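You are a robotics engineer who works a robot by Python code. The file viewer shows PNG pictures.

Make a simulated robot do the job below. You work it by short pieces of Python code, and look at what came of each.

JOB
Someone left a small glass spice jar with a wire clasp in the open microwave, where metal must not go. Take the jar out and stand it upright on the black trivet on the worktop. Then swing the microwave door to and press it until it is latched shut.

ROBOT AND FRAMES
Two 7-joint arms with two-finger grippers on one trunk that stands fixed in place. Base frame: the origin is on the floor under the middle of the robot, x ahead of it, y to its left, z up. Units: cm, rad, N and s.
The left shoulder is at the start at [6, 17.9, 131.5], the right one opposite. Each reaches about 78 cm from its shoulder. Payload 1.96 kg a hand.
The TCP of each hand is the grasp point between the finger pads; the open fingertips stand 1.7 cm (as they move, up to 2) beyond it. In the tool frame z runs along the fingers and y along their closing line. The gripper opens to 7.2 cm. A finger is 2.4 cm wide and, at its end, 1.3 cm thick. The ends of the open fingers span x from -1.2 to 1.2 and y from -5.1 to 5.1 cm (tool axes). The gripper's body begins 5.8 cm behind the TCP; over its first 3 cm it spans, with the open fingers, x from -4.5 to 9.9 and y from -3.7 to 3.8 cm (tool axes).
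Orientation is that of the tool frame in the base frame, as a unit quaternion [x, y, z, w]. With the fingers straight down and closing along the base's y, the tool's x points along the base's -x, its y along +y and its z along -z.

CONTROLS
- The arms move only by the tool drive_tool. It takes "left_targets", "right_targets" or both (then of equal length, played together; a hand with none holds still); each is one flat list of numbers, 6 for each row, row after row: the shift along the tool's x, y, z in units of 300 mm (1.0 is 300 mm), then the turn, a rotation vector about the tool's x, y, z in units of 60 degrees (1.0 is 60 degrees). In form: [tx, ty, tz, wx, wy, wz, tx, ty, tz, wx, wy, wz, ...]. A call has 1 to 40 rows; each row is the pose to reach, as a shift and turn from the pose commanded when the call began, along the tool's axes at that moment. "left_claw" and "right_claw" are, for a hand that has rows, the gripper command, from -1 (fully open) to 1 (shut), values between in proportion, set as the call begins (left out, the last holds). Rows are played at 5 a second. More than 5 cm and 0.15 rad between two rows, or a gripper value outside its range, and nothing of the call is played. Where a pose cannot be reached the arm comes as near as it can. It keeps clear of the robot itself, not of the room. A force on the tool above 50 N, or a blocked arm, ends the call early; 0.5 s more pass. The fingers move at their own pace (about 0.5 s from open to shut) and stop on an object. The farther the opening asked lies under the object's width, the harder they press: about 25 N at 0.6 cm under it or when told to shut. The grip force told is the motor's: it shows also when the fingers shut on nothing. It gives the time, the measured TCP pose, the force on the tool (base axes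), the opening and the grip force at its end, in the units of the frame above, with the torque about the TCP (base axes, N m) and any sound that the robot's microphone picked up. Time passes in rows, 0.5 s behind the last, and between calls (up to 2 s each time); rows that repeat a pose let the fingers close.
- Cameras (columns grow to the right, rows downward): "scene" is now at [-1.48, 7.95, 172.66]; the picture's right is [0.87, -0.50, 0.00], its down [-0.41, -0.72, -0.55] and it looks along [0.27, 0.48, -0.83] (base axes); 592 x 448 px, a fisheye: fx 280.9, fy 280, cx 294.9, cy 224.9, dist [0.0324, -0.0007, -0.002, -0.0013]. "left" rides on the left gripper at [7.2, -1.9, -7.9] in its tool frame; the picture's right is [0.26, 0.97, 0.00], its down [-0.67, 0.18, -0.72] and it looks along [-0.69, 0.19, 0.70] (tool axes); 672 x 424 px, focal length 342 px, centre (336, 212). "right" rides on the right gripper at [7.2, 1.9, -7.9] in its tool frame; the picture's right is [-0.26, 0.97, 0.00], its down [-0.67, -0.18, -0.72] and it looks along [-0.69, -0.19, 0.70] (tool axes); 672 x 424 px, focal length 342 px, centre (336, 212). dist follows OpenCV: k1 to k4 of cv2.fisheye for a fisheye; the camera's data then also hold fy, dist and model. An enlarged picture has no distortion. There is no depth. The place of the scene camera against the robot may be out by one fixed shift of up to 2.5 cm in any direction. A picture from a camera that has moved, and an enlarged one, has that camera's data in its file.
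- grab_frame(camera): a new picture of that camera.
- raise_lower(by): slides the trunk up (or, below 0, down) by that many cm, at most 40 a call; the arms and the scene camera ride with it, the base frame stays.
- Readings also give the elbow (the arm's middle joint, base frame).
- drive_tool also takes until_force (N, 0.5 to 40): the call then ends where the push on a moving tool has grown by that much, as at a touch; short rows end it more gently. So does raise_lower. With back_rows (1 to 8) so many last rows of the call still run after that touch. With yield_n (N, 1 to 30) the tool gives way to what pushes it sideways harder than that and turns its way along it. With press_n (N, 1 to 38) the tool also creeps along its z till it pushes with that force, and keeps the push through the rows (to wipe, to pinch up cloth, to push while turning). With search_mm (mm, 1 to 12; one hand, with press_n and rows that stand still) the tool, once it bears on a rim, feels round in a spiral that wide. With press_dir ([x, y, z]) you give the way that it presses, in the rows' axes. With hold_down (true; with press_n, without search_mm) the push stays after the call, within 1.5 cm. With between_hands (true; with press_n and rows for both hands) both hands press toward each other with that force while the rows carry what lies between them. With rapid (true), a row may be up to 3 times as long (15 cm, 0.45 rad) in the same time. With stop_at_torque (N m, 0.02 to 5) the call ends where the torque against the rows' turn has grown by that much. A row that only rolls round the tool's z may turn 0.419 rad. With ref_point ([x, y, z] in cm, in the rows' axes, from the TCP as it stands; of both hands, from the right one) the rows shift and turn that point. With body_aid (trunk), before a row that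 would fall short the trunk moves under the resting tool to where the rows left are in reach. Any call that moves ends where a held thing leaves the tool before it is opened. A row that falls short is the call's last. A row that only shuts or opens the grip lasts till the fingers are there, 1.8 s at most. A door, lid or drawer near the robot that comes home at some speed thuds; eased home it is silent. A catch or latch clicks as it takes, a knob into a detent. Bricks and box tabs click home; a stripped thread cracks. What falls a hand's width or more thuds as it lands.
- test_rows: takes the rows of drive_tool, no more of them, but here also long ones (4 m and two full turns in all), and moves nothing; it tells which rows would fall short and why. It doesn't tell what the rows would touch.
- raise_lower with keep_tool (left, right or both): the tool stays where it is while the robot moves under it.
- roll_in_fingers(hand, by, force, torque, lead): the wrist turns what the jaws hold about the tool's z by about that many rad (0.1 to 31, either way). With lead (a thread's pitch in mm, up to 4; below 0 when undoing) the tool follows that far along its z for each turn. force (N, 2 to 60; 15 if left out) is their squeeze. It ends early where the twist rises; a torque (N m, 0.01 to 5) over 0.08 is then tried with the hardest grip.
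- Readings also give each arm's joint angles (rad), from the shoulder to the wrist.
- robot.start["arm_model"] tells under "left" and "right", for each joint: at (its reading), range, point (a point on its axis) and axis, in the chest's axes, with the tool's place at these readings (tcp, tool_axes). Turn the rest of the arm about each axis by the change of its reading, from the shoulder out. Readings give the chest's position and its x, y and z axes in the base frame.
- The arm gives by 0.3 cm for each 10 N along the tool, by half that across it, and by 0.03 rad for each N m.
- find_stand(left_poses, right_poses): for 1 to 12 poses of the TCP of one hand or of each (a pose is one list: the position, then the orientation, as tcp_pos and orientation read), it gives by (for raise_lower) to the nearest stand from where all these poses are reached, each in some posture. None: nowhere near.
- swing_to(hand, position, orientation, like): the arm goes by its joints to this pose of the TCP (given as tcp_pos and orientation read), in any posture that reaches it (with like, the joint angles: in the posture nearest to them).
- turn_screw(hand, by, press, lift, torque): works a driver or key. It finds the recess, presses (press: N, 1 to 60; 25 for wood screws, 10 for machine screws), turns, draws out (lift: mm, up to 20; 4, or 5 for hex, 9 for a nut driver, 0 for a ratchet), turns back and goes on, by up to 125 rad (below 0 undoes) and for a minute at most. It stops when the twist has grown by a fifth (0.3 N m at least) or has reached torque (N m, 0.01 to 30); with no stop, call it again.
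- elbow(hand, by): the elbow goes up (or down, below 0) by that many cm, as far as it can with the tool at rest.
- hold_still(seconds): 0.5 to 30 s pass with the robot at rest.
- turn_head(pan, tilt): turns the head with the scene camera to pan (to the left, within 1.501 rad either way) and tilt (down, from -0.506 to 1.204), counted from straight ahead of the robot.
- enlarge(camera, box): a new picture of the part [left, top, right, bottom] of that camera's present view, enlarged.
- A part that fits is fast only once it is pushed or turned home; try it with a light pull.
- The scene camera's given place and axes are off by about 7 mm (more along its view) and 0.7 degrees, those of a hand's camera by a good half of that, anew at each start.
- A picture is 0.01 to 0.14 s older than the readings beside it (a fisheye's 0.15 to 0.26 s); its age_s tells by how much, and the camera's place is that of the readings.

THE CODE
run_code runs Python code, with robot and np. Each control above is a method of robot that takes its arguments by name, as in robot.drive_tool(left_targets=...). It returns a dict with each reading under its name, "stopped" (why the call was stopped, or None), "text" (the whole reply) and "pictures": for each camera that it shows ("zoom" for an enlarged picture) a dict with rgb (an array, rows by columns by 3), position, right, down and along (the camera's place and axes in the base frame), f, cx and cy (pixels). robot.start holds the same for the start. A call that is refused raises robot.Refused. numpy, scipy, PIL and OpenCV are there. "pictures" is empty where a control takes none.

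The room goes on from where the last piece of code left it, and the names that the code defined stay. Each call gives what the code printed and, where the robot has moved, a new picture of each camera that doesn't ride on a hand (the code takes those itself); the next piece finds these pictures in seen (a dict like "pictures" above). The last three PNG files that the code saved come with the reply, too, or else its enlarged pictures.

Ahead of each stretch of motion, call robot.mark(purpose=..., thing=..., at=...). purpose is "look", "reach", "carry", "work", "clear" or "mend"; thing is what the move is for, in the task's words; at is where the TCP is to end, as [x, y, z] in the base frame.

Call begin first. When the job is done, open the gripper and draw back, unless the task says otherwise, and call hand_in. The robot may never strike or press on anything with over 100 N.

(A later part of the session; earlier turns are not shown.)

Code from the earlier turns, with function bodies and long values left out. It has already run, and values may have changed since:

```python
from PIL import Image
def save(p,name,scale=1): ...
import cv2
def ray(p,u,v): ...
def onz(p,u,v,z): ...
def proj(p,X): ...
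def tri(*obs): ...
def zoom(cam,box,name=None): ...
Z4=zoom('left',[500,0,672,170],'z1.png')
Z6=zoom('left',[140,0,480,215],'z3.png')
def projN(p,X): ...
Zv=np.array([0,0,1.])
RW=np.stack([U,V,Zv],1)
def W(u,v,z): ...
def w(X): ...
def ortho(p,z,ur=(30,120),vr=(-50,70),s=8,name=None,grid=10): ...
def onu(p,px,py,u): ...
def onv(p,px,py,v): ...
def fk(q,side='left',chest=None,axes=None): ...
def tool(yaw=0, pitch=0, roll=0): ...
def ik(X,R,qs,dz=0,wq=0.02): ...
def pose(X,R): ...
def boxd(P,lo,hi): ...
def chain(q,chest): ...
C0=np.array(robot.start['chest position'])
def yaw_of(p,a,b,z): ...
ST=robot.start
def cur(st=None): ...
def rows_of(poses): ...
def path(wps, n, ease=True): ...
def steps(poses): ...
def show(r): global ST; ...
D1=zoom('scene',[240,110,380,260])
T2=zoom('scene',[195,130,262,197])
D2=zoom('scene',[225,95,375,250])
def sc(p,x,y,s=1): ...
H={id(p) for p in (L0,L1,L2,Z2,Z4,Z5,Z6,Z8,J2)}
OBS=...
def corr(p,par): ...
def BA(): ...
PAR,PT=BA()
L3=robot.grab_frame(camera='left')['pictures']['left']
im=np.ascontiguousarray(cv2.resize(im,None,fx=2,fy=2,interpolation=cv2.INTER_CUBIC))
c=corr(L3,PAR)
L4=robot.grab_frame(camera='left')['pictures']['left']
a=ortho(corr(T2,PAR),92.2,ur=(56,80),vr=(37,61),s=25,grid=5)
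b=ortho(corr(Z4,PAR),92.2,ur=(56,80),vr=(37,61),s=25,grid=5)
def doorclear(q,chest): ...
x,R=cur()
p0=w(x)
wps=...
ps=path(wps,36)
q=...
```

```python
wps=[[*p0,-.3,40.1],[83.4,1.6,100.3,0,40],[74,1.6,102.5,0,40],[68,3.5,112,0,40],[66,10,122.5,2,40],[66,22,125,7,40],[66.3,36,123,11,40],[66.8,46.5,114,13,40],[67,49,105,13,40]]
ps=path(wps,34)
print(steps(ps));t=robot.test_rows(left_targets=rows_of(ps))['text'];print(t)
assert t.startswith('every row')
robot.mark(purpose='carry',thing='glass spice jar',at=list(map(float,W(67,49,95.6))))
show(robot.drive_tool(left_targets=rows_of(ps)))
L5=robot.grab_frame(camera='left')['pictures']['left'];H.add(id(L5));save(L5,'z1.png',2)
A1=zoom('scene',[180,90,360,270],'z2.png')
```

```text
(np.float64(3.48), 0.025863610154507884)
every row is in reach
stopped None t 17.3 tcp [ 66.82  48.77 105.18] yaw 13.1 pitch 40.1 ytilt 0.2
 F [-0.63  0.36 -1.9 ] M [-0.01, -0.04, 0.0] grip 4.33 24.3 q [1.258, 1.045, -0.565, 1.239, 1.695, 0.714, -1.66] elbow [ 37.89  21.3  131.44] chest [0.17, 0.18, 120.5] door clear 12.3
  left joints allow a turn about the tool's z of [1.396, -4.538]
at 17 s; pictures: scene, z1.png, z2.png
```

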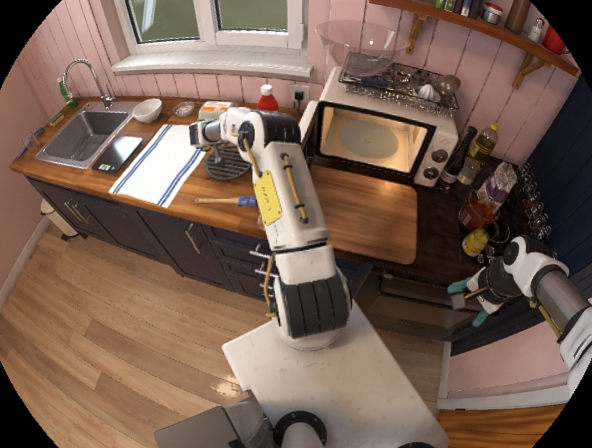

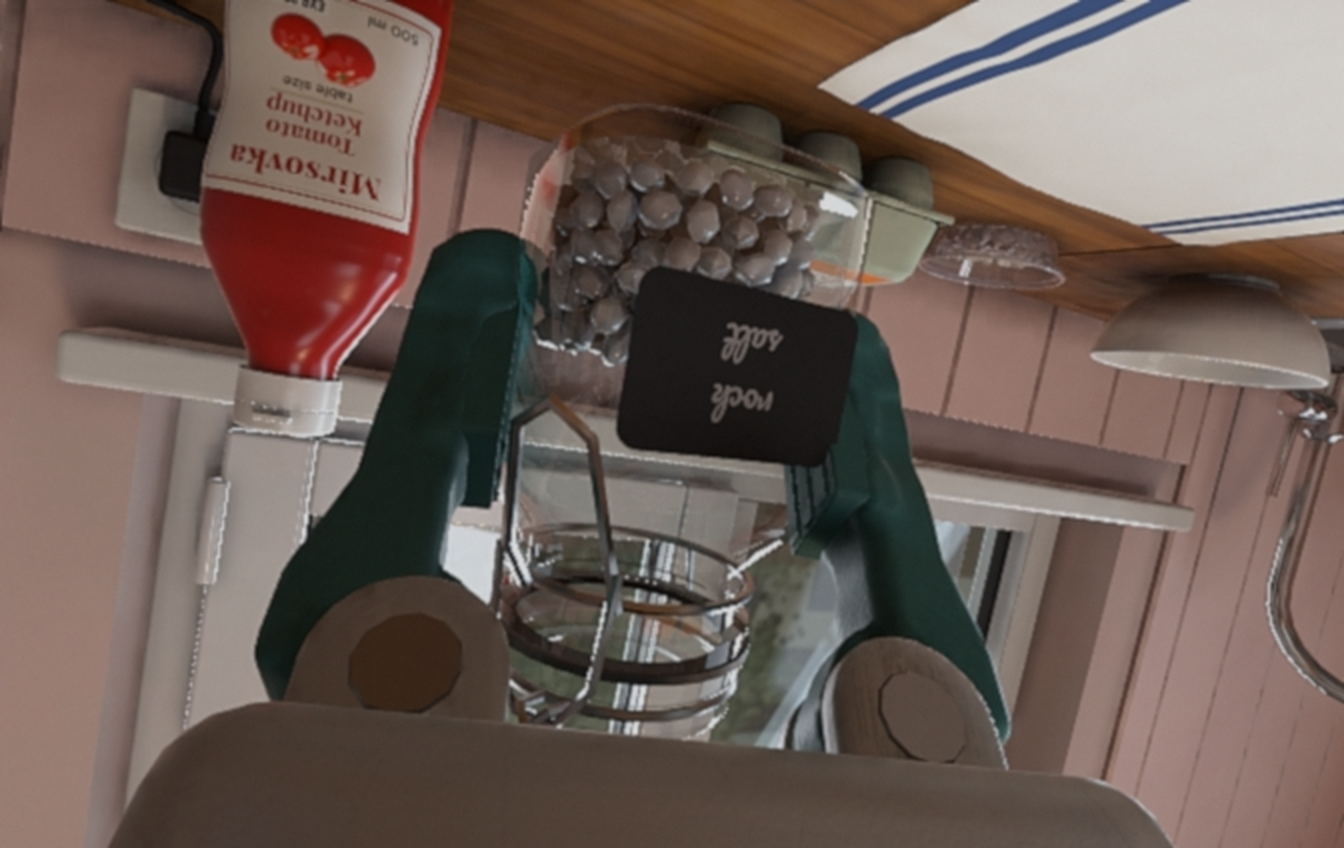

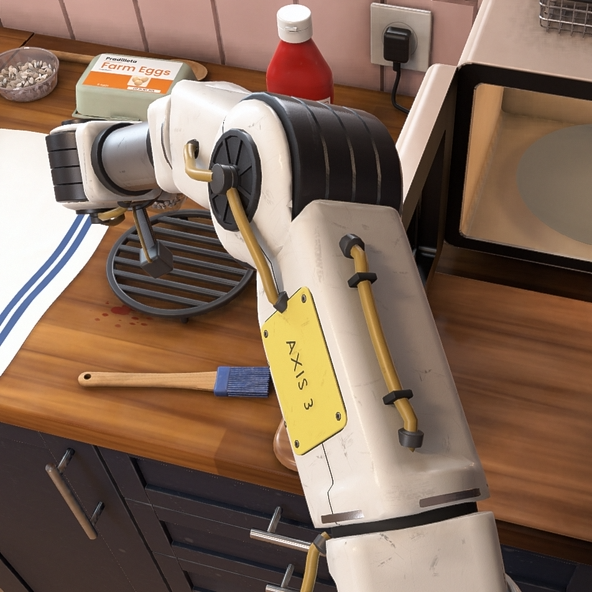

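```python
q=np.array(ST['left_joint angles'])
for yaw in (13,0):
  for z in (105.2,95.5):
    for q3 in (-.7,-.565,-.3,0,.3):
        qs=q.copy();qs[2]=q3
        qq,e,pts=ik(W(67,49,z),tool(yaw,40,180),qs,-11,wq=np.array([.01,.01,1,.01,.01,.01,.01]))
        P=chain(qq,C0+[0,0,-11]);d=boxd(P,[40.8,19.5,91],[77,22.8,116.4])
        print(yaw,z,qq.round(2),round(e,2),w(pts[3]),doorclear(qq,C0+[0,0,-11]).round(1),P[d.argmin()].round(1),d.argmin())
```

```text
13 105.2 [ 1.2   1.12 -0.7   1.19  1.78  0.78 -1.61] 0.0 [ 39.36  20.34 129.96] 11.1 [ 43.7  28.4 126. ] 81
13 105.2 [ 1.27  1.07 -0.57  1.19  1.68  0.72 -1.63] 0.0 [ 38.34  21.39 130.87] 12.0 [ 43.   29.1 126.6] 81
13 105.2 [ 1.42  1.02 -0.3   1.19  1.48  0.59 -1.63] 0.0 [ 36.26  23.49 132.01] 13.4 [ 41.5  30.5 127.4] 81
13 105.2 [ 1.6   0.99 -0.    1.19  1.21  0.46 -1.57] 0.0 [ 33.84  25.84 132.44] 14.6 [ 39.9  32.1 127.7] 81
13 105.2 [ 1.78  1.02  0.3   1.19  0.83  0.35 -1.4 ] 0.0 [ 31.39  28.16 132.01] 15.3 [ 38.2  33.7 127.4] 81
13 95.5 [ 1.23  1.37 -0.7   1.07  2.01  0.76 -1.76] 0.0 [ 40.43  21.56 123.38] 5.2 [ 42.4  25.4 120.9] 78
13 95.5 [ 1.29  1.32 -0.56  1.07  1.92  0.7  -1.8 ] 0.0 [ 39.61  22.69 124.36] 6.4 [ 41.7  26.3 121.7] 78
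13 95.5 [ 1.43  1.26 -0.3   1.07  1.72  0.57 -1.85] 0.0 [ 37.74  24.93 125.64] 8.2 [ 40.1  28.2 122.8] 78
13 95.5 [ 1.6   1.24 -0.    1.07  1.47  0.43 -1.86] 0.0 [ 35.34  27.4  126.14] 9.6 [ 39.   31.3 122.2] 79
13 95.5 [ 1.77  1.26  0.3   1.07  1.11  0.3  -1.75] 0.0 [ 32.77  29.69 125.64] 10.9 [ 37.   33.1 121.8] 79
0 105.2 [ 1.35  1.16 -0.58  1.02  1.62  0.94 -1.68] 0.01 [ 37.84  23.57 128.61] 11.5 [ 40.2  27.6 126.8] 78
0 105.2 [ 1.36  1.16 -0.57  1.02  1.6   0.93 -1.68] 0.0 [ 37.71  23.7  128.71] 11.6 [ 40.1  27.7 126.9] 78
0 105.2 [ 1.49  1.11 -0.3   1.02  1.37  0.82 -1.66] 0.0 [ 35.86  25.4  129.74] 13.2 [ 39.4  30.4 127.1] 79
0 105.2 [ 1.64  1.08 -0.    1.02  1.09  0.71 -1.6 ] 0.0 [ 33.66  27.36 130.13] 14.6 [ 37.6  31.9 127.4] 79
0 105.2 [ 1.8   1.11  0.3   1.02  0.76  0.61 -1.49] 0.0 [ 31.44  29.27 129.73] 15.8 [ 37.   34.5 126.5] 80
0 95.5 [ 1.34  1.45 -0.7   0.88  1.88  0.94 -1.77] 0.0 [ 38.9   24.19 121.32] 5.1 [ 39.6  25.5 120.6] 76
0 95.5 [ 1.39  1.41 -0.56  0.88  1.76  0.89 -1.79] 0.0 [ 38.23  25.01 122.08] 6.3 [ 39.   26.3 121.3] 76
0 95.5 [ 1.51  1.36 -0.3   0.88  1.52  0.78 -1.8 ] 0.0 [ 36.69  26.68 123.11] 8.4 [ 38.4  29.  121.5] 77
0 95.5 [ 1.64  1.34 -0.    0.88  1.21  0.66 -1.76] 0.0 [ 34.7   28.54 123.51] 10.0 [ 36.6  30.7 121.8] 77
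0 95.5 [ 1.78  1.36  0.3   0.88  0.85  0.56 -1.66] 0.0 [ 32.59  30.26 123.1 ] 11.3 [ 34.7  32.2 121.5] 77
at 17 s; pictures: none, as the robot has not moved
```

```python
robot.mark(purpose='carry',thing='glass spice jar',at=list(map(float,W(67,49,95.6))))
r=robot.elbow(hand='left',by=2)
show(r);print(r['text'][:300])
```

```text
stopped None t 18.3 tcp [ 66.76  48.79 105.14] yaw 13.0 pitch 39.9 ytilt 0.1
 F [-0.56  0.71 -1.6 ] M [-0.07, 0.03, -0.01] grip 4.33 24.7 q [1.459, 0.974, -0.223, 1.241, 1.447, 0.553, -1.663] elbow [ 35.66  23.89 132.91] chest [0.13, 0.18, 120.49] door clear 14.1
time_s: 18.3
left_tcp_pos: [12.14, 81.79, 105.14]
left_orientation: [-0.441, 0.791, 0.207, 0.369]
left_wrist_force: [-0.9, 0.1, -1.6]
left_moment: [-0.07, 0.03, -0.01]
left_gripper_width: 4.33
left_finger_force: 24.7
left_joint angles: [1.459, 0.974, -0.223, 1.241, 1.447, 0.553, -1.663]
left_elbow:
at 18 s; pictures: scene
```

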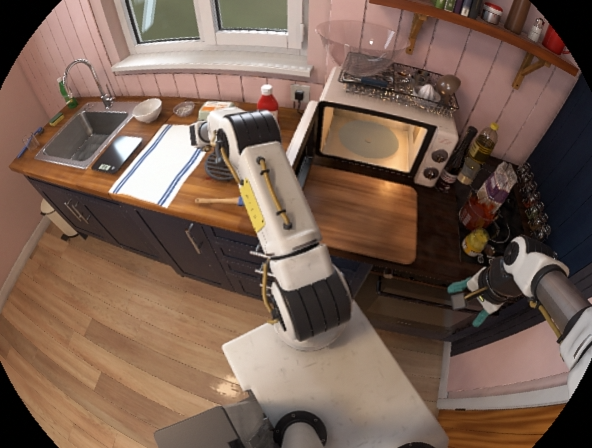

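```python
x,R=cur();p0=w(x)
ps=path([[*p0,13,39.9],[66.8,49,97.6,13,40.1]],6)
show(robot.drive_tool(left_targets=rows_of(ps)))
L6=robot.grab_frame(camera='left')['pictures']['left'];H.add(id(L6))
im=np.ascontiguousarray(cv2.resize(L6['rgb'],None,fx=2,fy=2,interpolation=cv2.INTER_CUBIC))
c=corr(L6,PAR)
for uu in (66,68,70,72,74):
  for vv in (44,49,54):
    cv2.circle(im,tuple((proj(c,W(uu,vv,92.2))*2).astype(int).tolist()),3,(255,0,0) if uu!=68 else (0,255,0),-1)
Image.fromarray(im).save('z1.png')
A2=zoom('scene',[185,115,305,235],'z2.png')
```

```text
stopped None t 19.8 tcp [66.85 49.1  97.53] yaw 13.0 pitch 39.9 ytilt 0.1
 F [ 0.64 -0.08 -1.7 ] M [0.0, 0.0, -0.04] grip 4.33 24.8 q [1.522, 1.162, -0.136, 1.147, 1.578, 0.501, -1.861] elbow [ 36.18  26.22 128.12] chest [0.16, 0.2, 120.49] door clear 10.4
  left joints allow a turn about the tool's z of [2.793, -4.712]
at 20 s; pictures: scene, z1.png, z2.png
```

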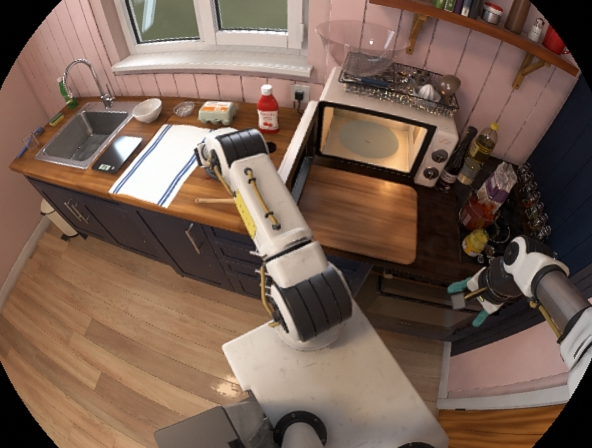

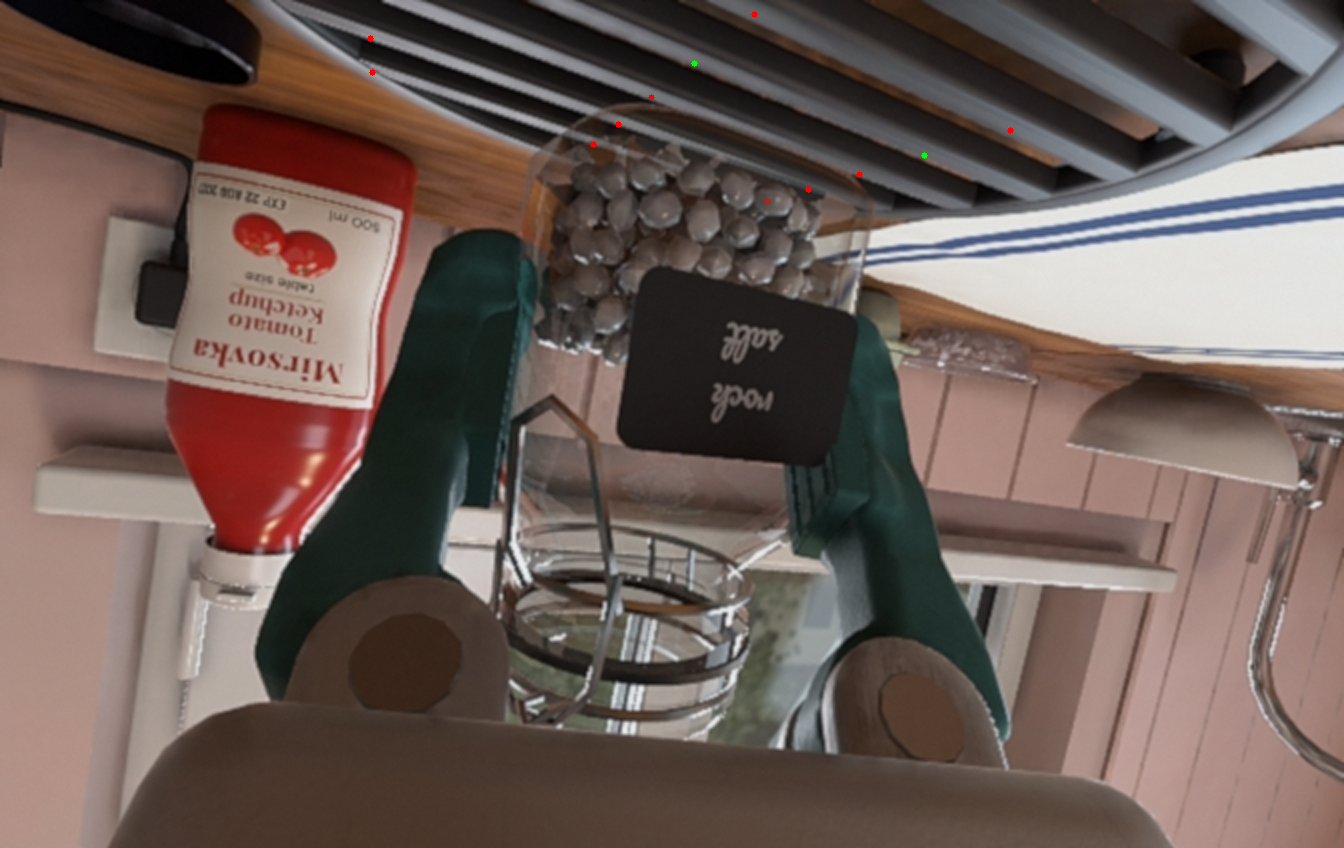

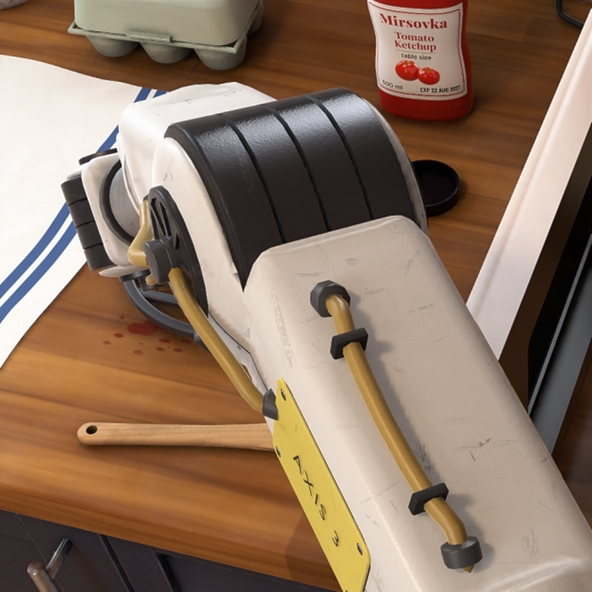

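```python
B6=zoom('left',[300,0,672,130]);H.add(id(B6))
ims=[ortho(corr(B6,PAR),z,ur=(58,78),vr=(44,60),s=28,grid=2) for z in (92.3,92.0,91.7)]
Image.fromarray(np.hstack(ims)).save('z1.png');save(B6,'z2.png',2)
print(w(c['position']))
OBS['lTR'].append(sc(L3,561,433,2));OBS['lTL'].append(sc(L3,819,477,2));OBS['lBR'].append(sc(L3,592,254,2));OBS['lBL'].append(sc(L3,853,313,2))
PAR2,PT2=BA()
for n in PT2: print(n,PT2[n])
```

```text
[57.02 45.02 97.16]
par [ 0.04   0.116  0.049 -0.001 -0.001  0.005 -0.816  1.107 -0.481 -0.001
  0.    -0.005] rms 0.35
lTR [81.54 -0.05 99.35]
lTL [81.58  3.33 99.34]
lBR [81.55 -0.08 97.17]
lBL [81.57  3.31 97.18]
cavBR [ 78.48 -14.83  93.61]
cavTL [ 78.49  17.98 113.63]
cavBL [78.81 18.07 93.69]
backL [103.48  17.22  94.15]
backR [102.72 -14.52  94.41]
wg1 [ 86.7  -14.44 100.14]
wg2 [ 94.82 -14.57 100.06]
wg3 [ 86.79 -14.56 109.07]
wg4 [ 94.31 -14.32 109.05]
lid [80.22 37.96 91.03]
bar6 [70.48 41.56 93.68]
bar5 [69.5  41.25 92.59]
bar4 [67.73 41.13 92.26]
bar3 [66.03 41.54 91.86]
doorTopIn [ 40.71  19.64 116.56]
doorTopOut [ 41.01  22.52 115.86]
doorBotIn [40.46 19.6  93.78]
hingeTop [ 76.43  19.55 116.36]
at 20 s; pictures: z1.png, z2.png
```

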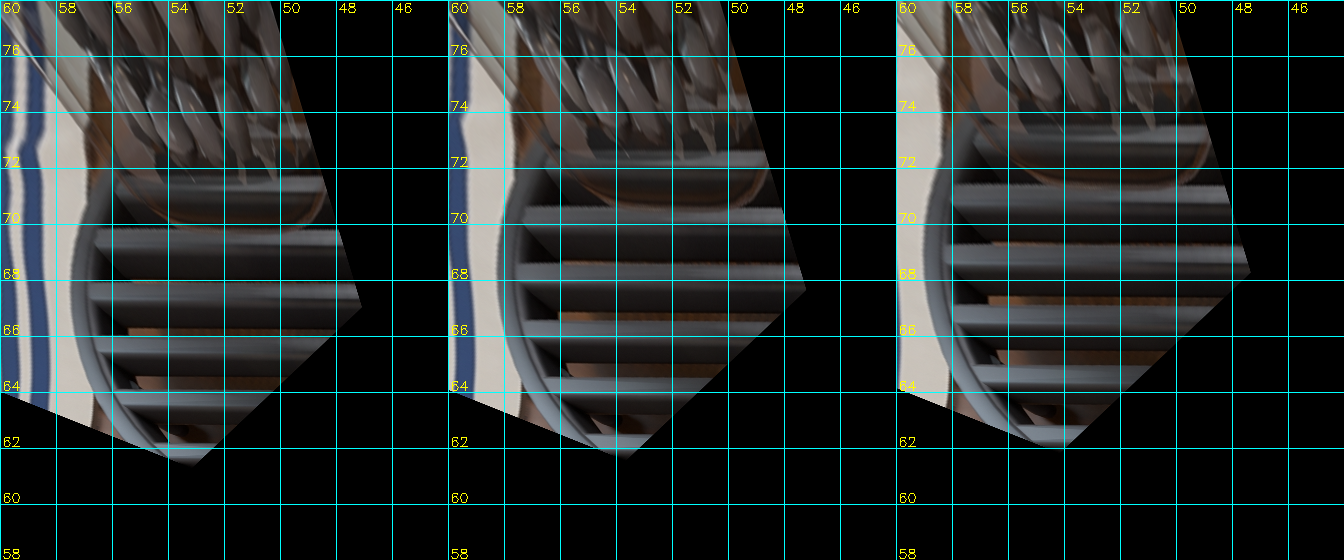

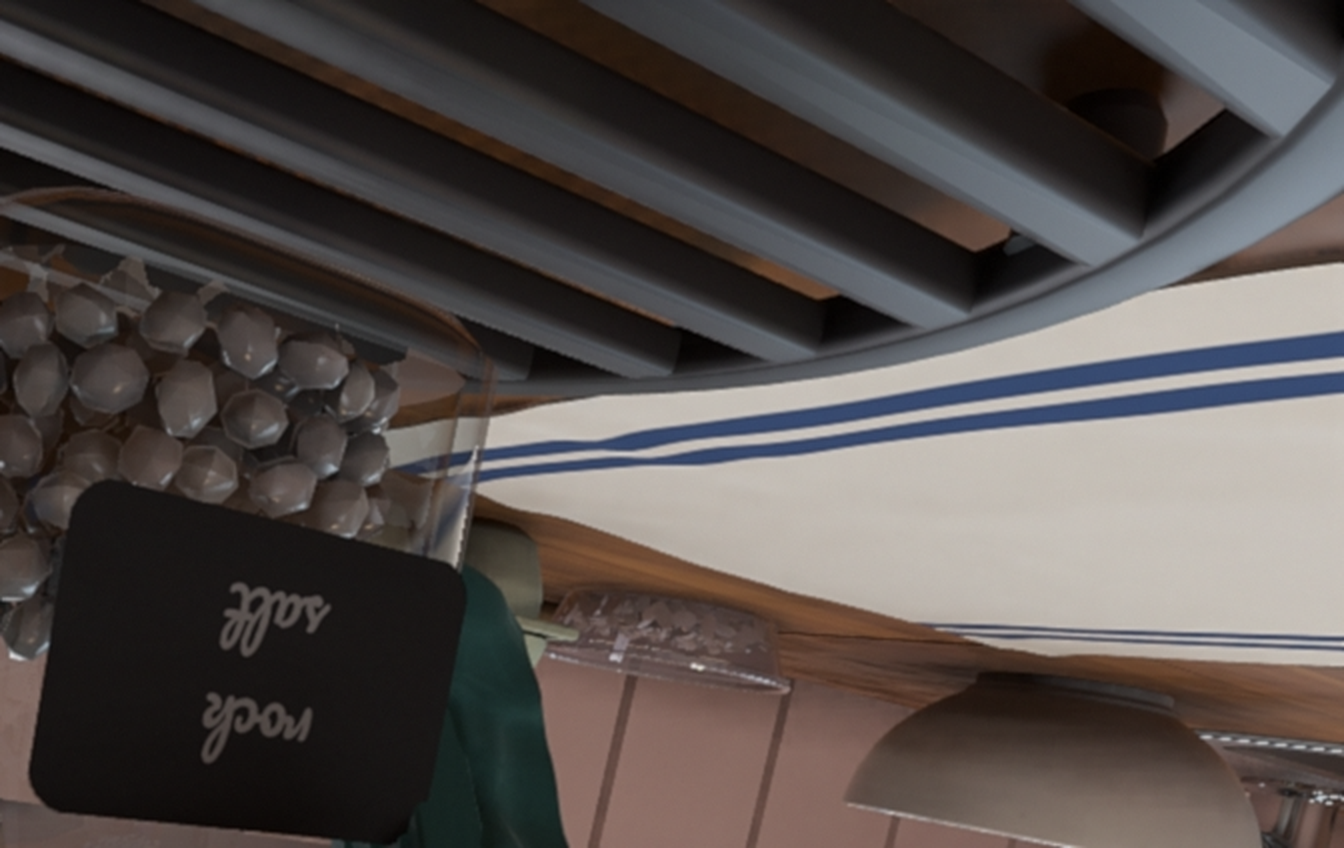

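```python
ps=[(W(u_,49.1,z),tool(13,40.1,180)) for u_,z in [(67.05,97.0),(67.25,96.5),(67.25,96.1),(67.25,95.8),(67.25,95.6),(67.25,95.4),(67.25,95.2),(67.25,95.0),(67.25,94.8)]]
robot.mark(purpose='carry',thing='glass spice jar',at=list(map(float,W(67.25,49.1,95.4))))
show(robot.drive_tool(left_targets=rows_of(ps),until_force=2.5))
L7=robot.grab_frame(camera='left')['pictures']['left'];H.add(id(L7));save(L7,'z1.png',2)
```

```text
stopped stopped in row 9 (left hand): the force on the tool changed by as much as was asked; the commanded pose now lies on the row's line, as far along as the tool got t 22.1 tcp [67.26 49.12 95.4 ] yaw 13.2 pitch 40.2 ytilt -0.0
 F [ 0.57 -0.   -2.1 ] M [0.01, 0.03, 0.03] grip 4.33 24.7 q [1.524, 1.232, -0.127, 1.082, 1.583, 0.489, -1.859] elbow [ 36.4   26.28 126.09] chest [0.16, 0.19, 120.48] door clear 9.2
  left joints allow a turn about the tool's z of [1.222, -4.712]
  stopped in row 9 (left hand) the force on the tool changed by as much as was asked; the commanded pose now lies on the row's line, as far along as the tool got
at 22 s; pictures: scene, z1.png
```

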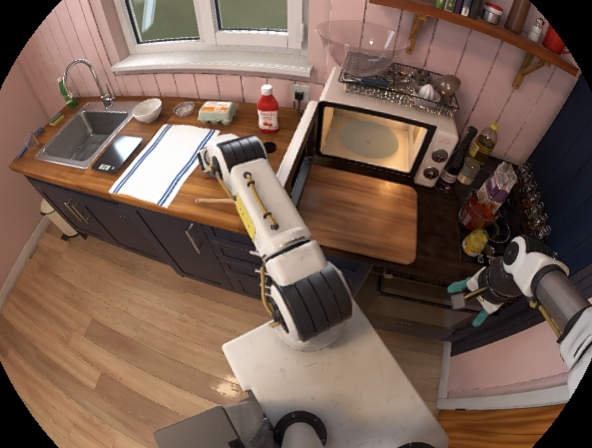

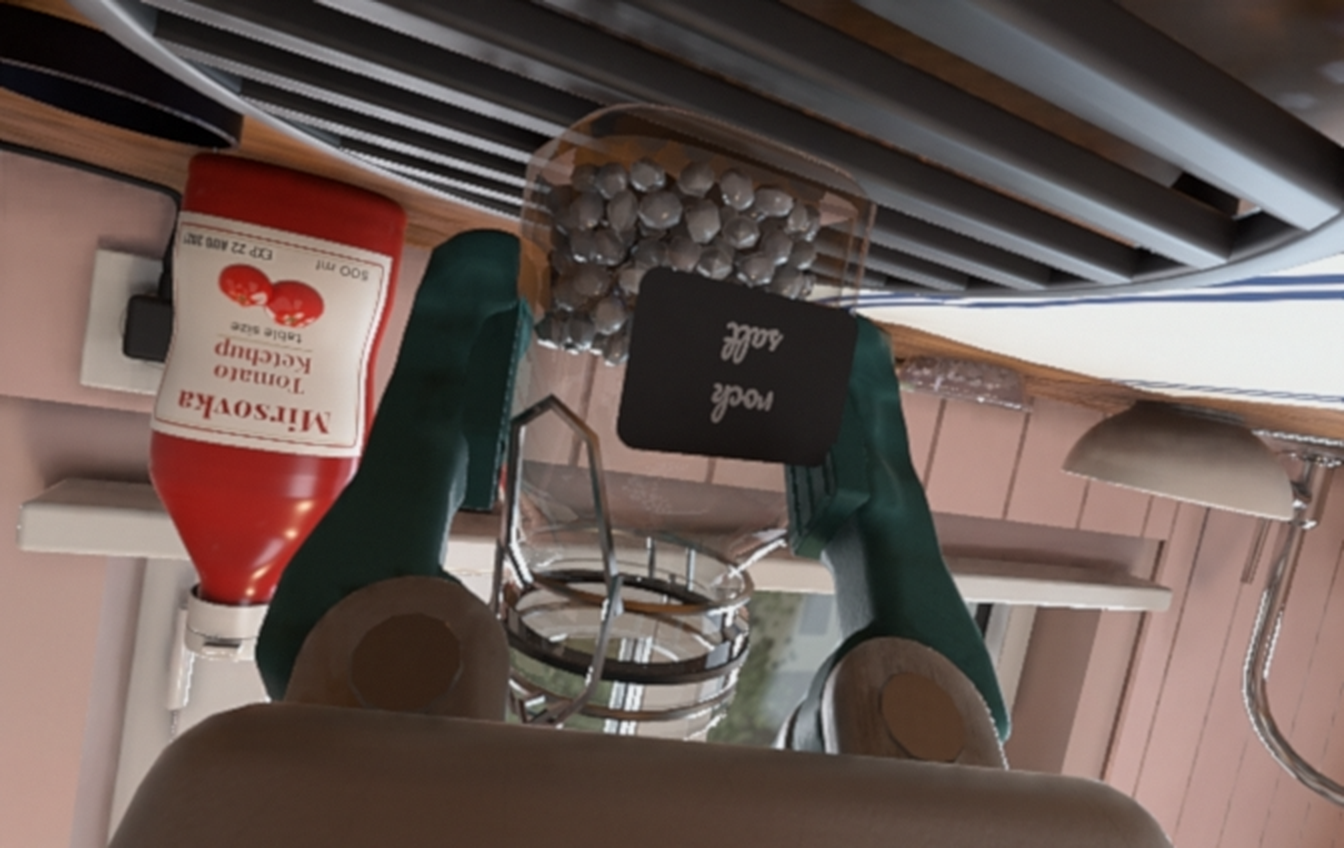

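```python
x,R=cur()
robot.mark(purpose='clear',thing='glass spice jar',at=list(map(float,x)))
show(robot.drive_tool(left_targets=rows_of([(x-0.12*Zv,R)]*2),left_claw=-1))
L8=robot.grab_frame(camera='left')['pictures']['left'];H.add(id(L8));save(L8,'z1.png',2)
```

```text
stopped None t 22.9 tcp [67.15 49.02 95.18] yaw 13.1 pitch 40.3 ytilt -0.1
 F [-0.08 -0.78 -0.6 ] M [0.0, 0.01, 0.01] grip 7.18 0.2 q [1.524, 1.234, -0.126, 1.086, 1.587, 0.487, -1.864] elbow [ 36.37  26.19 126.28] chest [0.15, 0.17, 120.49] door clear 9.1
  left joints allow a turn about the tool's z of [1.047, -4.712]
at 23 s; pictures: scene, z1.png
```

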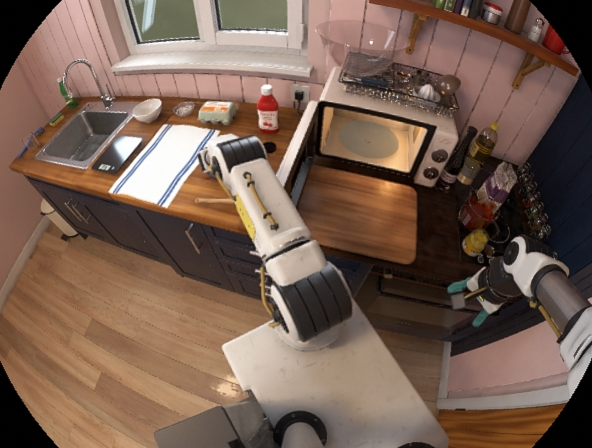

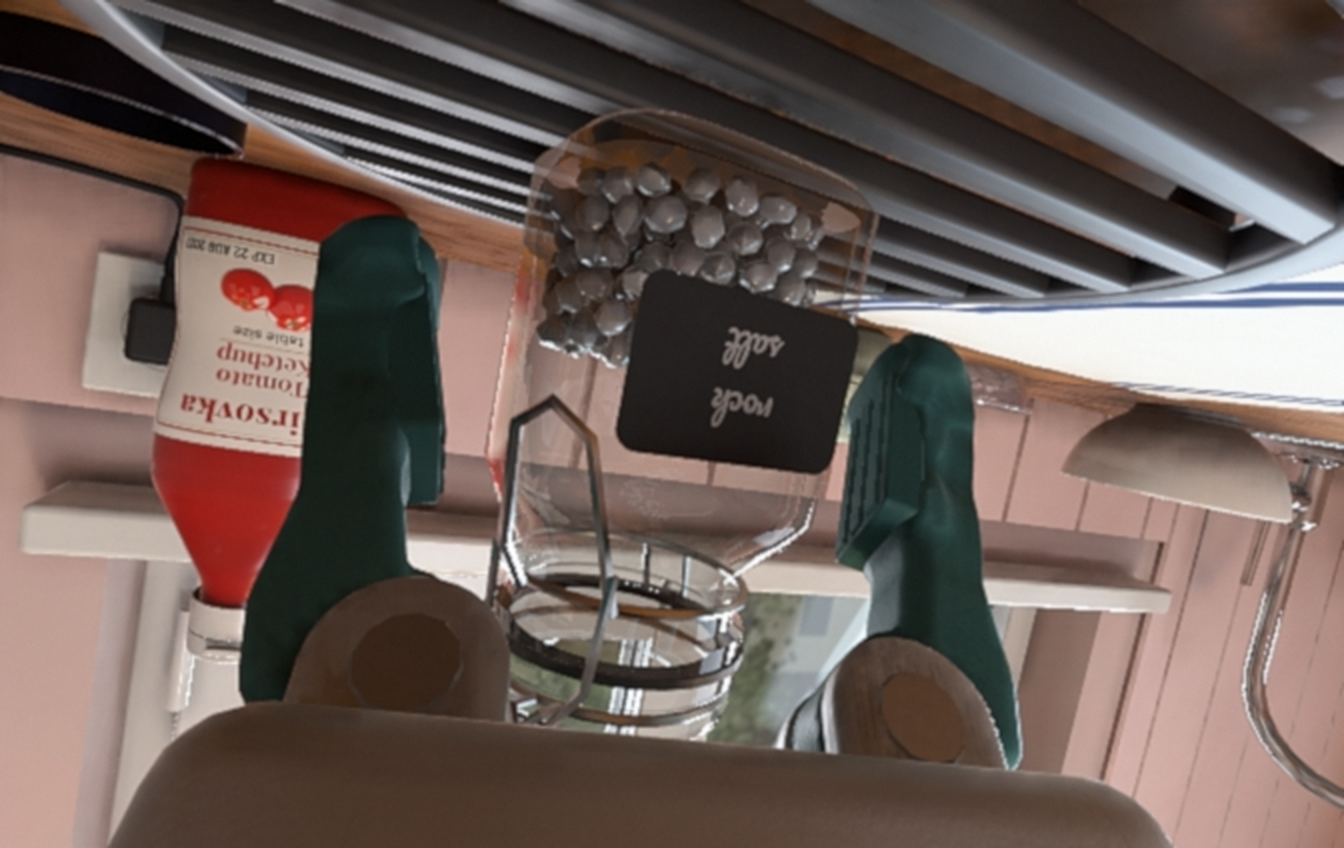

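```python
OBS['handleTop']=[sc(D2,245,535,1.5),sc(D1,197,617,1.5)]
OBS['handleBot']=[sc(D2,272,738,1.5),sc(D1,219,783,1.5)]
PAR2,PT2=BA();print(PT2['handleTop'],PT2['handleBot'])
cD=corr(D2,PAR2)
for nm,px in [('topIn',(350,549)),('topOut',(288,539)),('hingeIn',(542,60)),('hingeOut',(497,56))]: print(nm,w(onz(cD,px[0]/1.5,px[1]/1.5,116.2)))
print(onv(cD,364/1.5,839/1.5,19.7),onv(cD,245/1.5,535/1.5,25.6),onv(cD,272/1.5,738/1.5,25.6))
c6=corr(Z6,PAR2);print('hand: door inner top',w(onz(c6,36,0,116.2)),w(onz(c6,388,424,116.2)))
HG=np.array([77.6,20.0])
def dframe(th):
    t=np.radians(th);return np.array([-np.sin(t),-np.cos(t)]),np.array([-np.cos(t),np.sin(t)])
def todoor(P,th):
    d,n=dframe(th);Q=P[:,:2]-HG
    return np.c_[Q@d,Q@n,P[:,2]]
def dd(P,th):
    Q=todoor(P,th)
    return np.minimum(boxd(Q,[0,-.5,91],[37.2,2.6,116.3]),boxd(Q,[32,2.6,94.5],[35,6.6,113.5]))
def bx(xs,ys,zs): return np.array(np.meshgrid(np.linspace(*xs,5),np.linspace(*ys,5),np.linspace(*zs,5))).reshape(3,-1).T
a_=np.linspace(0,2*np.pi,16)
TIP=bx((-1.0,1.0),(-1.3,1.3),(0,1.8))
REST=np.vstack([bx((-1.8,1.8),(-3.8,3.8),(-5.8,-3.5)),bx((-4.5,4.5),(-3.8,3.8),(-8.8,-5.8)),bx((4.5,10.2),(-3.8,0),(-11,-6))]+[np.c_[4.8*np.cos(a_),4.8*np.sin(a_),np.full(16,z)] for z in np.arange(-9,-24,-2)])
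def pushpose(th,yaw,pitch,r=25,z=109,gap=0):
    d,n=dframe(th);R=tool(yaw,pitch,180)
    off=-(TIP@R.T@RW)[:,:2].dot(n).min()
    p=HG+r*d+(2.6+off+gap)*n
    return [p[0],p[1],z,yaw,pitch]
def evalp(th,pp,q,q3=-.2):
    X=W(*pp[:3]);R=tool(pp[3],pp[4],180);qs=q.copy();qs[2]=q3
    qq,e,pts=ik(X,R,qs,-11,wq=np.array([.01,.01,.3,.01,.05,.01,.05]))
    print(th,np.round(pp,1),qq.round(2),'e',round(e,2),'elb',w(pts[3]).round(0),'hand clr',dd((REST@R.T+X)@RW,th).min().round(1),'arm',dd(chain(qq,C0+[0,0,-11])[:45],th).min().round(1))
    return qq
q=np.array(ST['left_joint angles'])
for pitch in (40,55,65):
    for yaw in (-35,-50,-65):
        for z in (109,113):
            evalp(90,pushpose(90,yaw,pitch,z=z),q)
```

```text
par [ 0.042  0.117  0.049 -0.001 -0.001  0.005 -0.782  1.097 -0.483 -0.001
 -0.    -0.005] rms 0.34
[ 43.09  25.17 113.21] [43.16 25.26 97.29]
topIn [ 41.02  19.72 116.2 ]
topOut [ 40.87  22.31 116.2 ]
hingeIn [ 76.69  19.59 116.2 ]
hingeOut [ 76.42  21.99 116.2 ]
[40.86 19.7  93.08] [ 43.97  25.6  112.13] [43.85 25.6  96.17]
hand: door inner top [ 41.64  20.2  116.2 ] [ 54.53  20.06 116.2 ]
90 [ 52.6  24.8 109.  -35.   40. ] [ 1.6   0.38  0.01  2.13  1.21  0.94 -2.34] e 0.0 elb [ 26.  18. 144.] hand clr 0.0 arm 10.1
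90 [ 52.6  24.8 113.  -35.   40. ] [ 1.82  0.28  0.24  2.12  1.08  0.94 -2.17] e 0.01 elb [ 23.  17. 146.] hand clr 0.0 arm 13.4
90 [ 52.6  25.  109.  -50.   40. ] [ 2.11  0.56  0.59  1.96  0.73  0.94 -2.18] e 0.01 elb [ 23.  24. 142.] hand clr 0.5 arm 12.1
90 [ 52.6  25.  113.  -50.   40. ] [ 2.23  0.5   0.75  1.97  0.67  0.94 -2.06] e 1.15 elb [ 21.  23. 143.] hand clr 1.2 arm 14.1
90 [ 52.6  25.  109.  -65.   40. ] [ 2.23  0.75  0.83  1.87  0.37  0.94 -2.07] e 2.72 elb [ 22.  28. 139.] hand clr 1.9 arm 11.5
90 [ 52.6  25.  113.  -65.   40. ] [ 2.23  0.65  0.86  1.9   0.44  0.94 -2.05] e 4.65 elb [ 22.  26. 141.] hand clr 2.0 arm 12.7
90 [ 52.6  24.7 109.  -35.   55. ] [ 1.31  0.32 -0.2   2.09  0.96  0.83 -2.02] e 0.0 elb [ 27.  15. 145.] hand clr 0.0 arm 11.6
90 [ 52.6  24.7 113.  -35.   55. ] [ 1.3   0.22 -0.2   2.06  0.86  0.9  -1.89] e 0.0 elb [ 25.  13. 146.] hand clr 0.1 arm 14.7
90 [ 52.6  24.9 109.  -50.   55. ] [ 1.59  0.4   0.09  1.97  0.74  0.94 -2.08] e 0.01 elb [ 27.  18. 144.] hand clr 0.0 arm 12.7
90 [ 52.6  24.9 113.  -50.   55. ] [ 2.08  0.38  0.66  1.94  0.48  0.94 -1.84] e 0.02 elb [ 22.  20. 145.] hand clr 0.6 arm 16.0
90 [ 52.6  24.8 109.  -65.   55. ] [ 2.23  0.67  0.91  1.86  0.1   0.94 -1.82] e 0.55 elb [ 22.  26. 140.] hand clr 0.3 arm 13.3
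90 [ 52.6  24.8 113.  -65.   55. ] [ 2.23  0.54  0.91  1.9   0.22  0.94 -1.85] e 2.58 elb [ 22.  23. 143.] hand clr 1.3 arm 14.9
90 [ 52.6  24.6 109.  -35.   65. ] [ 1.22  0.3  -0.21  2.05  0.7   0.78 -1.75] e 0.0 elb [ 27.  14. 145.] hand clr 0.0 arm 11.8
90 [ 52.6  24.6 113.  -35.   65. ] [ 1.22  0.21 -0.21  2.01  0.61  0.87 -1.63] e 0.0 elb [ 25.  13. 146.] hand clr 0.0 arm 15.2
90 [ 52.6  24.7 109.  -50.   65. ] [ 1.24  0.36 -0.21  1.96  0.66  0.92 -1.95] e 0.0 elb [ 28.  14. 145.] hand clr 0.0 arm 12.7
90 [ 52.6  24.7 113.  -50.   65. ] [ 1.82  0.3   0.44  1.92  0.38  0.94 -1.71] e 0.03 elb [ 24.  17. 145.] hand clr 0.3 arm 16.0
90 [ 52.6  24.7 109.  -65.   65. ] [ 1.94  0.49  0.61  1.87  0.2   0.94 -1.84] e 0.05 elb [ 25.  21. 143.] hand clr 0.0 arm 13.4
90 [ 52.6  24.7 113.  -65.   65. ] [ 2.23  0.5   0.97  1.9   0.04  0.94 -1.68] e 1.78 elb [ 22.  22. 143.] hand clr 0.7 arm 15.2
at 23 s; pictures: none, as the robot has not moved
```

```python
x,R=cur();c=corr(L8,PAR2)
for px in [(318,245),(300,500),(243,620),(240,690)]:
    o,d=ray(c,px[0]/2,px[1]/2);o=R.T@(o-x);d=R.T@d;print((o+d*(1.0-o[0])/d[0]).round(1))
TIPC=bx((-1.0,1.0),(-1.3,1.3),(0,1.9));TIPO=bx((-1,1),(-5,-3.6),(0,1.6))
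def pushpose(th,yaw,pitch,r=24,z=109,gap=0,tip=TIPO):
    d,n=dframe(th);R=tool(yaw,pitch,180)
    T=(tip@R.T@RW)[:,:2]
    p=HG+(r-T.mean(0)@d)*d+(2.6-T.dot(n).min()+gap)*n
    return [p[0],p[1],z,yaw,pitch]
q=np.array(ST['left_joint angles'])
for yaw in (-15,-25,-32):
    for r_ in (20,24):
        evalp(90,pushpose(90,yaw,45,r=r_,z=111),q)
print()
for th,yaw,pitch,z in [(90,-28,45,111),(75,-26,43,110.5),(60,-22,40,110),(45,-18,38,109)]:
    q=evalp(th,pushpose(th,yaw,pitch,r=22,z=z),q)
for th,yaw,pitch,z,r_ in [(45,-18,38,109,22),(30,-14,34,108,23),(15,-12,30,107,24.5),(0,-10,28,106,26)]:
    q=evalp(th,pushpose(th,yaw,pitch,r=r_,z=z,tip=TIPC),q)
```

```text
[ 1.  -5.4  0.6]
[ 1.  -4.1 -3.6]
[ 1.  -4.1 -4.9]
[ 1.  -3.9 -5.5]
90 [ 58.2  27.9 111.  -15.   45. ] [ 1.29  0.36 -0.2   2.03  1.32  0.7  -1.99] e 0.0 elb [ 28.  15. 145.] hand clr 0.8 arm 11.8
90 [ 54.2  27.9 111.  -15.   45. ] [ 1.36  0.28 -0.2   2.16  1.32  0.73 -2.07] e 0.0 elb [ 25.  14. 146.] hand clr 0.0 arm 11.8
90 [ 58.9  27.9 111.  -25.   45. ] [ 1.32  0.44 -0.2   1.91  1.21  0.85 -2.01] e 0.0 elb [ 29.  16. 144.] hand clr 2.4 arm 12.9
90 [ 54.9  27.9 111.  -25.   45. ] [ 1.38  0.35 -0.2   2.05  1.2   0.86 -2.1 ] e 0.0 elb [ 27.  16. 145.] hand clr 1.3 arm 12.8
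90 [ 59.4  27.8 111.  -32.   45. ] [ 1.35  0.49 -0.18  1.83  1.14  0.94 -2.03] e 0.0 elb [ 30.  17. 143.] hand clr 2.6 arm 13.8
90 [ 55.4  27.8 111.  -32.   45. ] [ 1.45  0.4  -0.14  1.96  1.11  0.94 -2.11] e 0.0 elb [ 27.  17. 144.] hand clr 2.4 arm 13.6

90 [ 57.1  27.9 111.  -28.   45. ] [ 1.35  0.42 -0.2   1.95  1.18  0.9  -2.06] e 0.0 elb [ 28.  16. 144.] hand clr 2.5 arm 13.2
75 [ 56.7  22.3 110.5 -26.   43. ] [ 1.24  0.31 -0.2   2.15  1.36  0.78 -2.16] e 0.0 elb [ 27.  14. 145.] hand clr 3.0 arm 14.2
60 [ 57.6  16.7 110.  -22.   40. ] [ 1.07  0.26 -0.2   2.29  1.67  0.66 -2.3 ] e 0.0 elb [ 26.  12. 146.] hand clr 3.4 arm 15.2
45 [ 59.9  11.6 109.  -18.   38. ] [ 0.87  0.29 -0.2   2.32  2.07  0.56 -2.48] e 0.0 elb [ 28.  10. 145.] hand clr 3.7 arm 16.4
45 [ 58.2   7.8 109.  -18.   38. ] [ 0.75  0.22 -0.2   2.41  2.27  0.52 -2.6 ] e 0.0 elb [ 26.   8. 146.] hand clr 2.2 arm 14.0
30 [ 61.7   2.4 108.  -14.   34. ] [ 0.52  0.35 -0.21  2.32  2.78  0.54 -2.86] e 0.0 elb [ 29.   6. 145.] hand clr 3.2 arm 15.0
15 [ 66.6  -2.5 107.  -12.   30. ] [-0.09  0.68 -0.74  2.12  2.84  0.6  -2.48] e 0.01 elb [ 31.  -5. 140.] hand clr 3.6 arm 16.2
0 [ 72.7  -5.9 106.  -10.   28. ] [-0.17  0.96 -0.85  1.82  2.84  0.51 -2.2 ] e 0.01 elb [ 32. -10. 134.] hand clr 3.0 arm 17.3
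at 23 s; pictures: none, as the robot has not moved
```

```python
x,R=cur();p0=w(x);p1=w(x-4*R[:,2]);p2=w(x-8.5*R[:,2])
pre=pushpose(90,-28,45,r=22,z=111,gap=2.0)
wps=[[*p0,13.1,40.3],[*p1,13,40.3],[*p2,12.5,40.3],[58,40,108.5,-10,43],pre]
ps=path(wps,15)
sw=[pushpose(th,-28+(90-th)/45*6,45-(90-th)/45*7,r=22,z=111-(90-th)/45*2) for th in np.linspace(90,45,6)]+[pushpose(th,-22+(45-th)/45*5,38-(45-th)/45*10,r=22+(45-th)/45*3,z=109-(45-th)/45*3,tip=TIPC) for th in np.linspace(37,0,6)]
print(steps(ps));t=robot.test_rows(left_targets=rows_of(ps+[(W(*p[:3]),tool(p[3],p[4],180)) for p in sw]))['text'];print(t)
for X,Rr in ps: print(w(X),end=' ')
assert t.startswith('every row')
robot.mark(purpose='reach',thing='microwave door',at=list(map(float,ps[-1][0])))
show(robot.drive_tool(left_targets=rows_of(ps)))
L9=robot.grab_frame(camera='left')['pictures']['left'];H.add(id(L9));save(L9,'z1.png',1.5)
A3=zoom('scene',[195,125,265,195],'z2.png')
```

```text
(np.float64(2.67), 0.11212733836422709)
every row is in reach
[66.3  48.82 95.92] [65.1  48.54 96.97] [63.58 48.2  98.26] [61.64 47.84 99.77] [ 60.43  47.22 101.41] [ 59.61  46.04 103.28] [ 58.95  44.39 105.23] [ 58.45  42.44 106.98] [ 58.07  40.43 108.29] [ 57.77  38.45 109.15] [ 57.51  36.4  109.87] [ 57.32  34.38 110.41] [ 57.2   32.55 110.76] [ 57.14  31.   110.94] [ 57.12  29.88 111.  ] stopped None t 26.3 tcp [ 57.22  29.8  111.06] yaw -28.0 pitch 44.9 ytilt -0.0
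 F [-0.06  1.06 -0.8 ] M [-0.01, 0.02, -0.03] grip 7.18 0.1 q [1.634, 0.435, 0.077, 1.895, 1.045, 0.853, -2.004] elbow [ 26.6   18.83 143.45] chest [0.11, 0.17, 120.46] door clear 8.8
  left joints allow a turn about the tool's z of [1.047, -5.061]
at 26 s; pictures: scene, z1.png, z2.png
```

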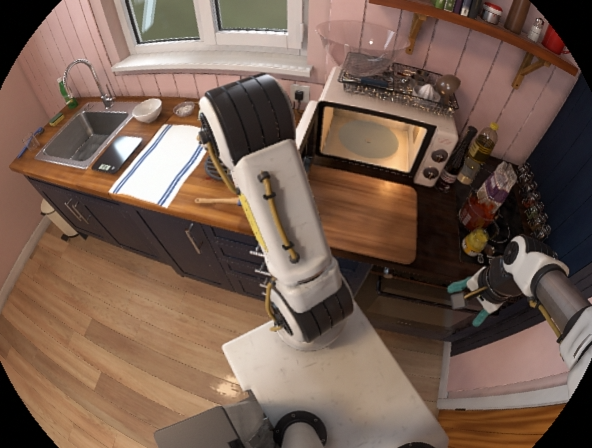

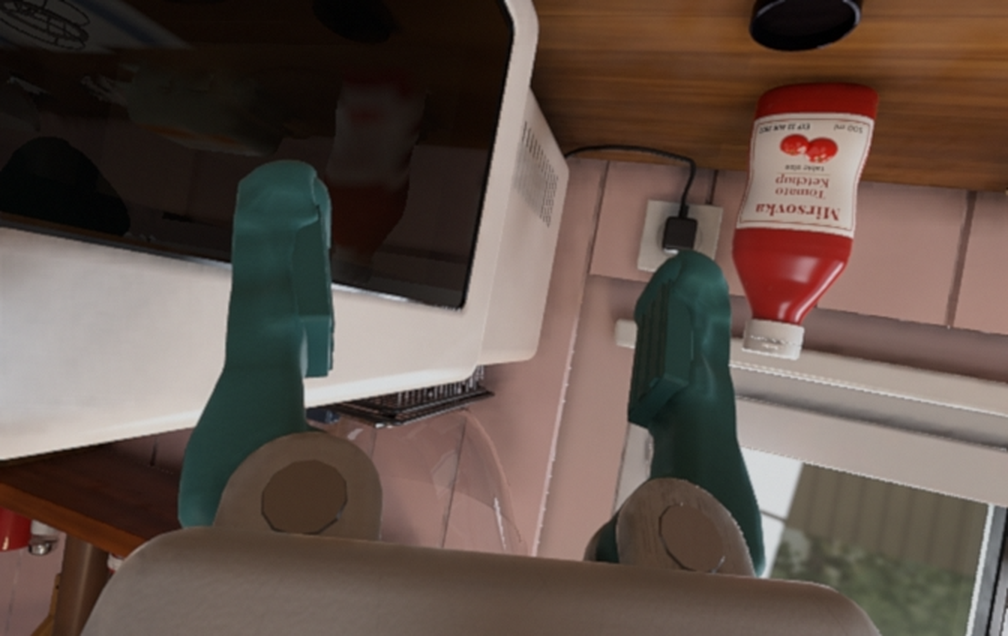

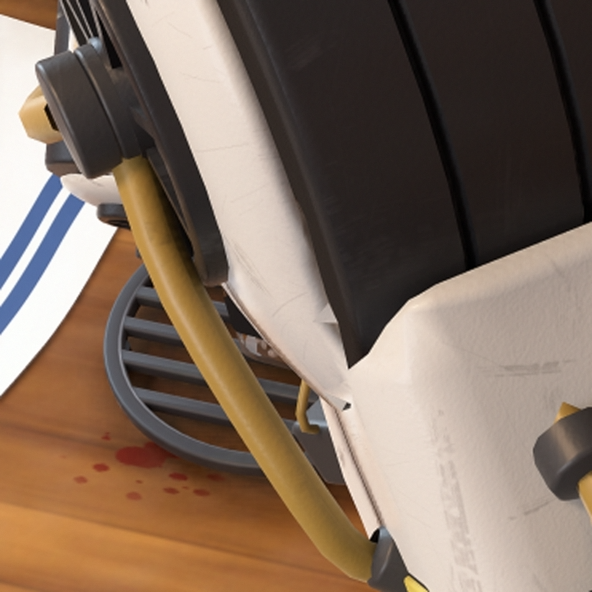

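```python
x,R=cur();p0=w(x)
ps=path([[*p0,-28,44.9]]+sw[:6],15)
print(steps(ps));t=robot.test_rows(left_targets=rows_of(ps))['text'];print(t)
assert t.startswith('every row')
robot.mark(purpose='work',thing='microwave door',at=list(map(float,W(*sw[-1][:3]))))
show(robot.drive_tool(left_targets=rows_of(ps)))
L10=robot.grab_frame(camera='left')['pictures']['left'];H.add(id(L10));save(L10,'z1.png',1.5)
A4=zoom('scene',[195,80,395,280],'z2.png')
```

```text
(np.float64(1.65), 0.01664320129262513)
every row is in reach
stopped None t 29.8 tcp [ 60.21  11.54 108.87] yaw -22.1 pitch 38.3 ytilt -0.0
 F [-0.42  0.   -1.4 ] M [-0.02, -0.04, 0.01] grip 7.18 0.1 q [1.403, 0.309, 0.333, 2.288, 1.939, 0.478, -2.519] elbow [ 26.83  13.47 144.99] chest [0.15, 0.15, 120.46] door clear 4.1
  left joints allow a turn about the tool's z of [0.524, -6.283]
at 30 s; pictures: scene, z1.png, z2.png
```

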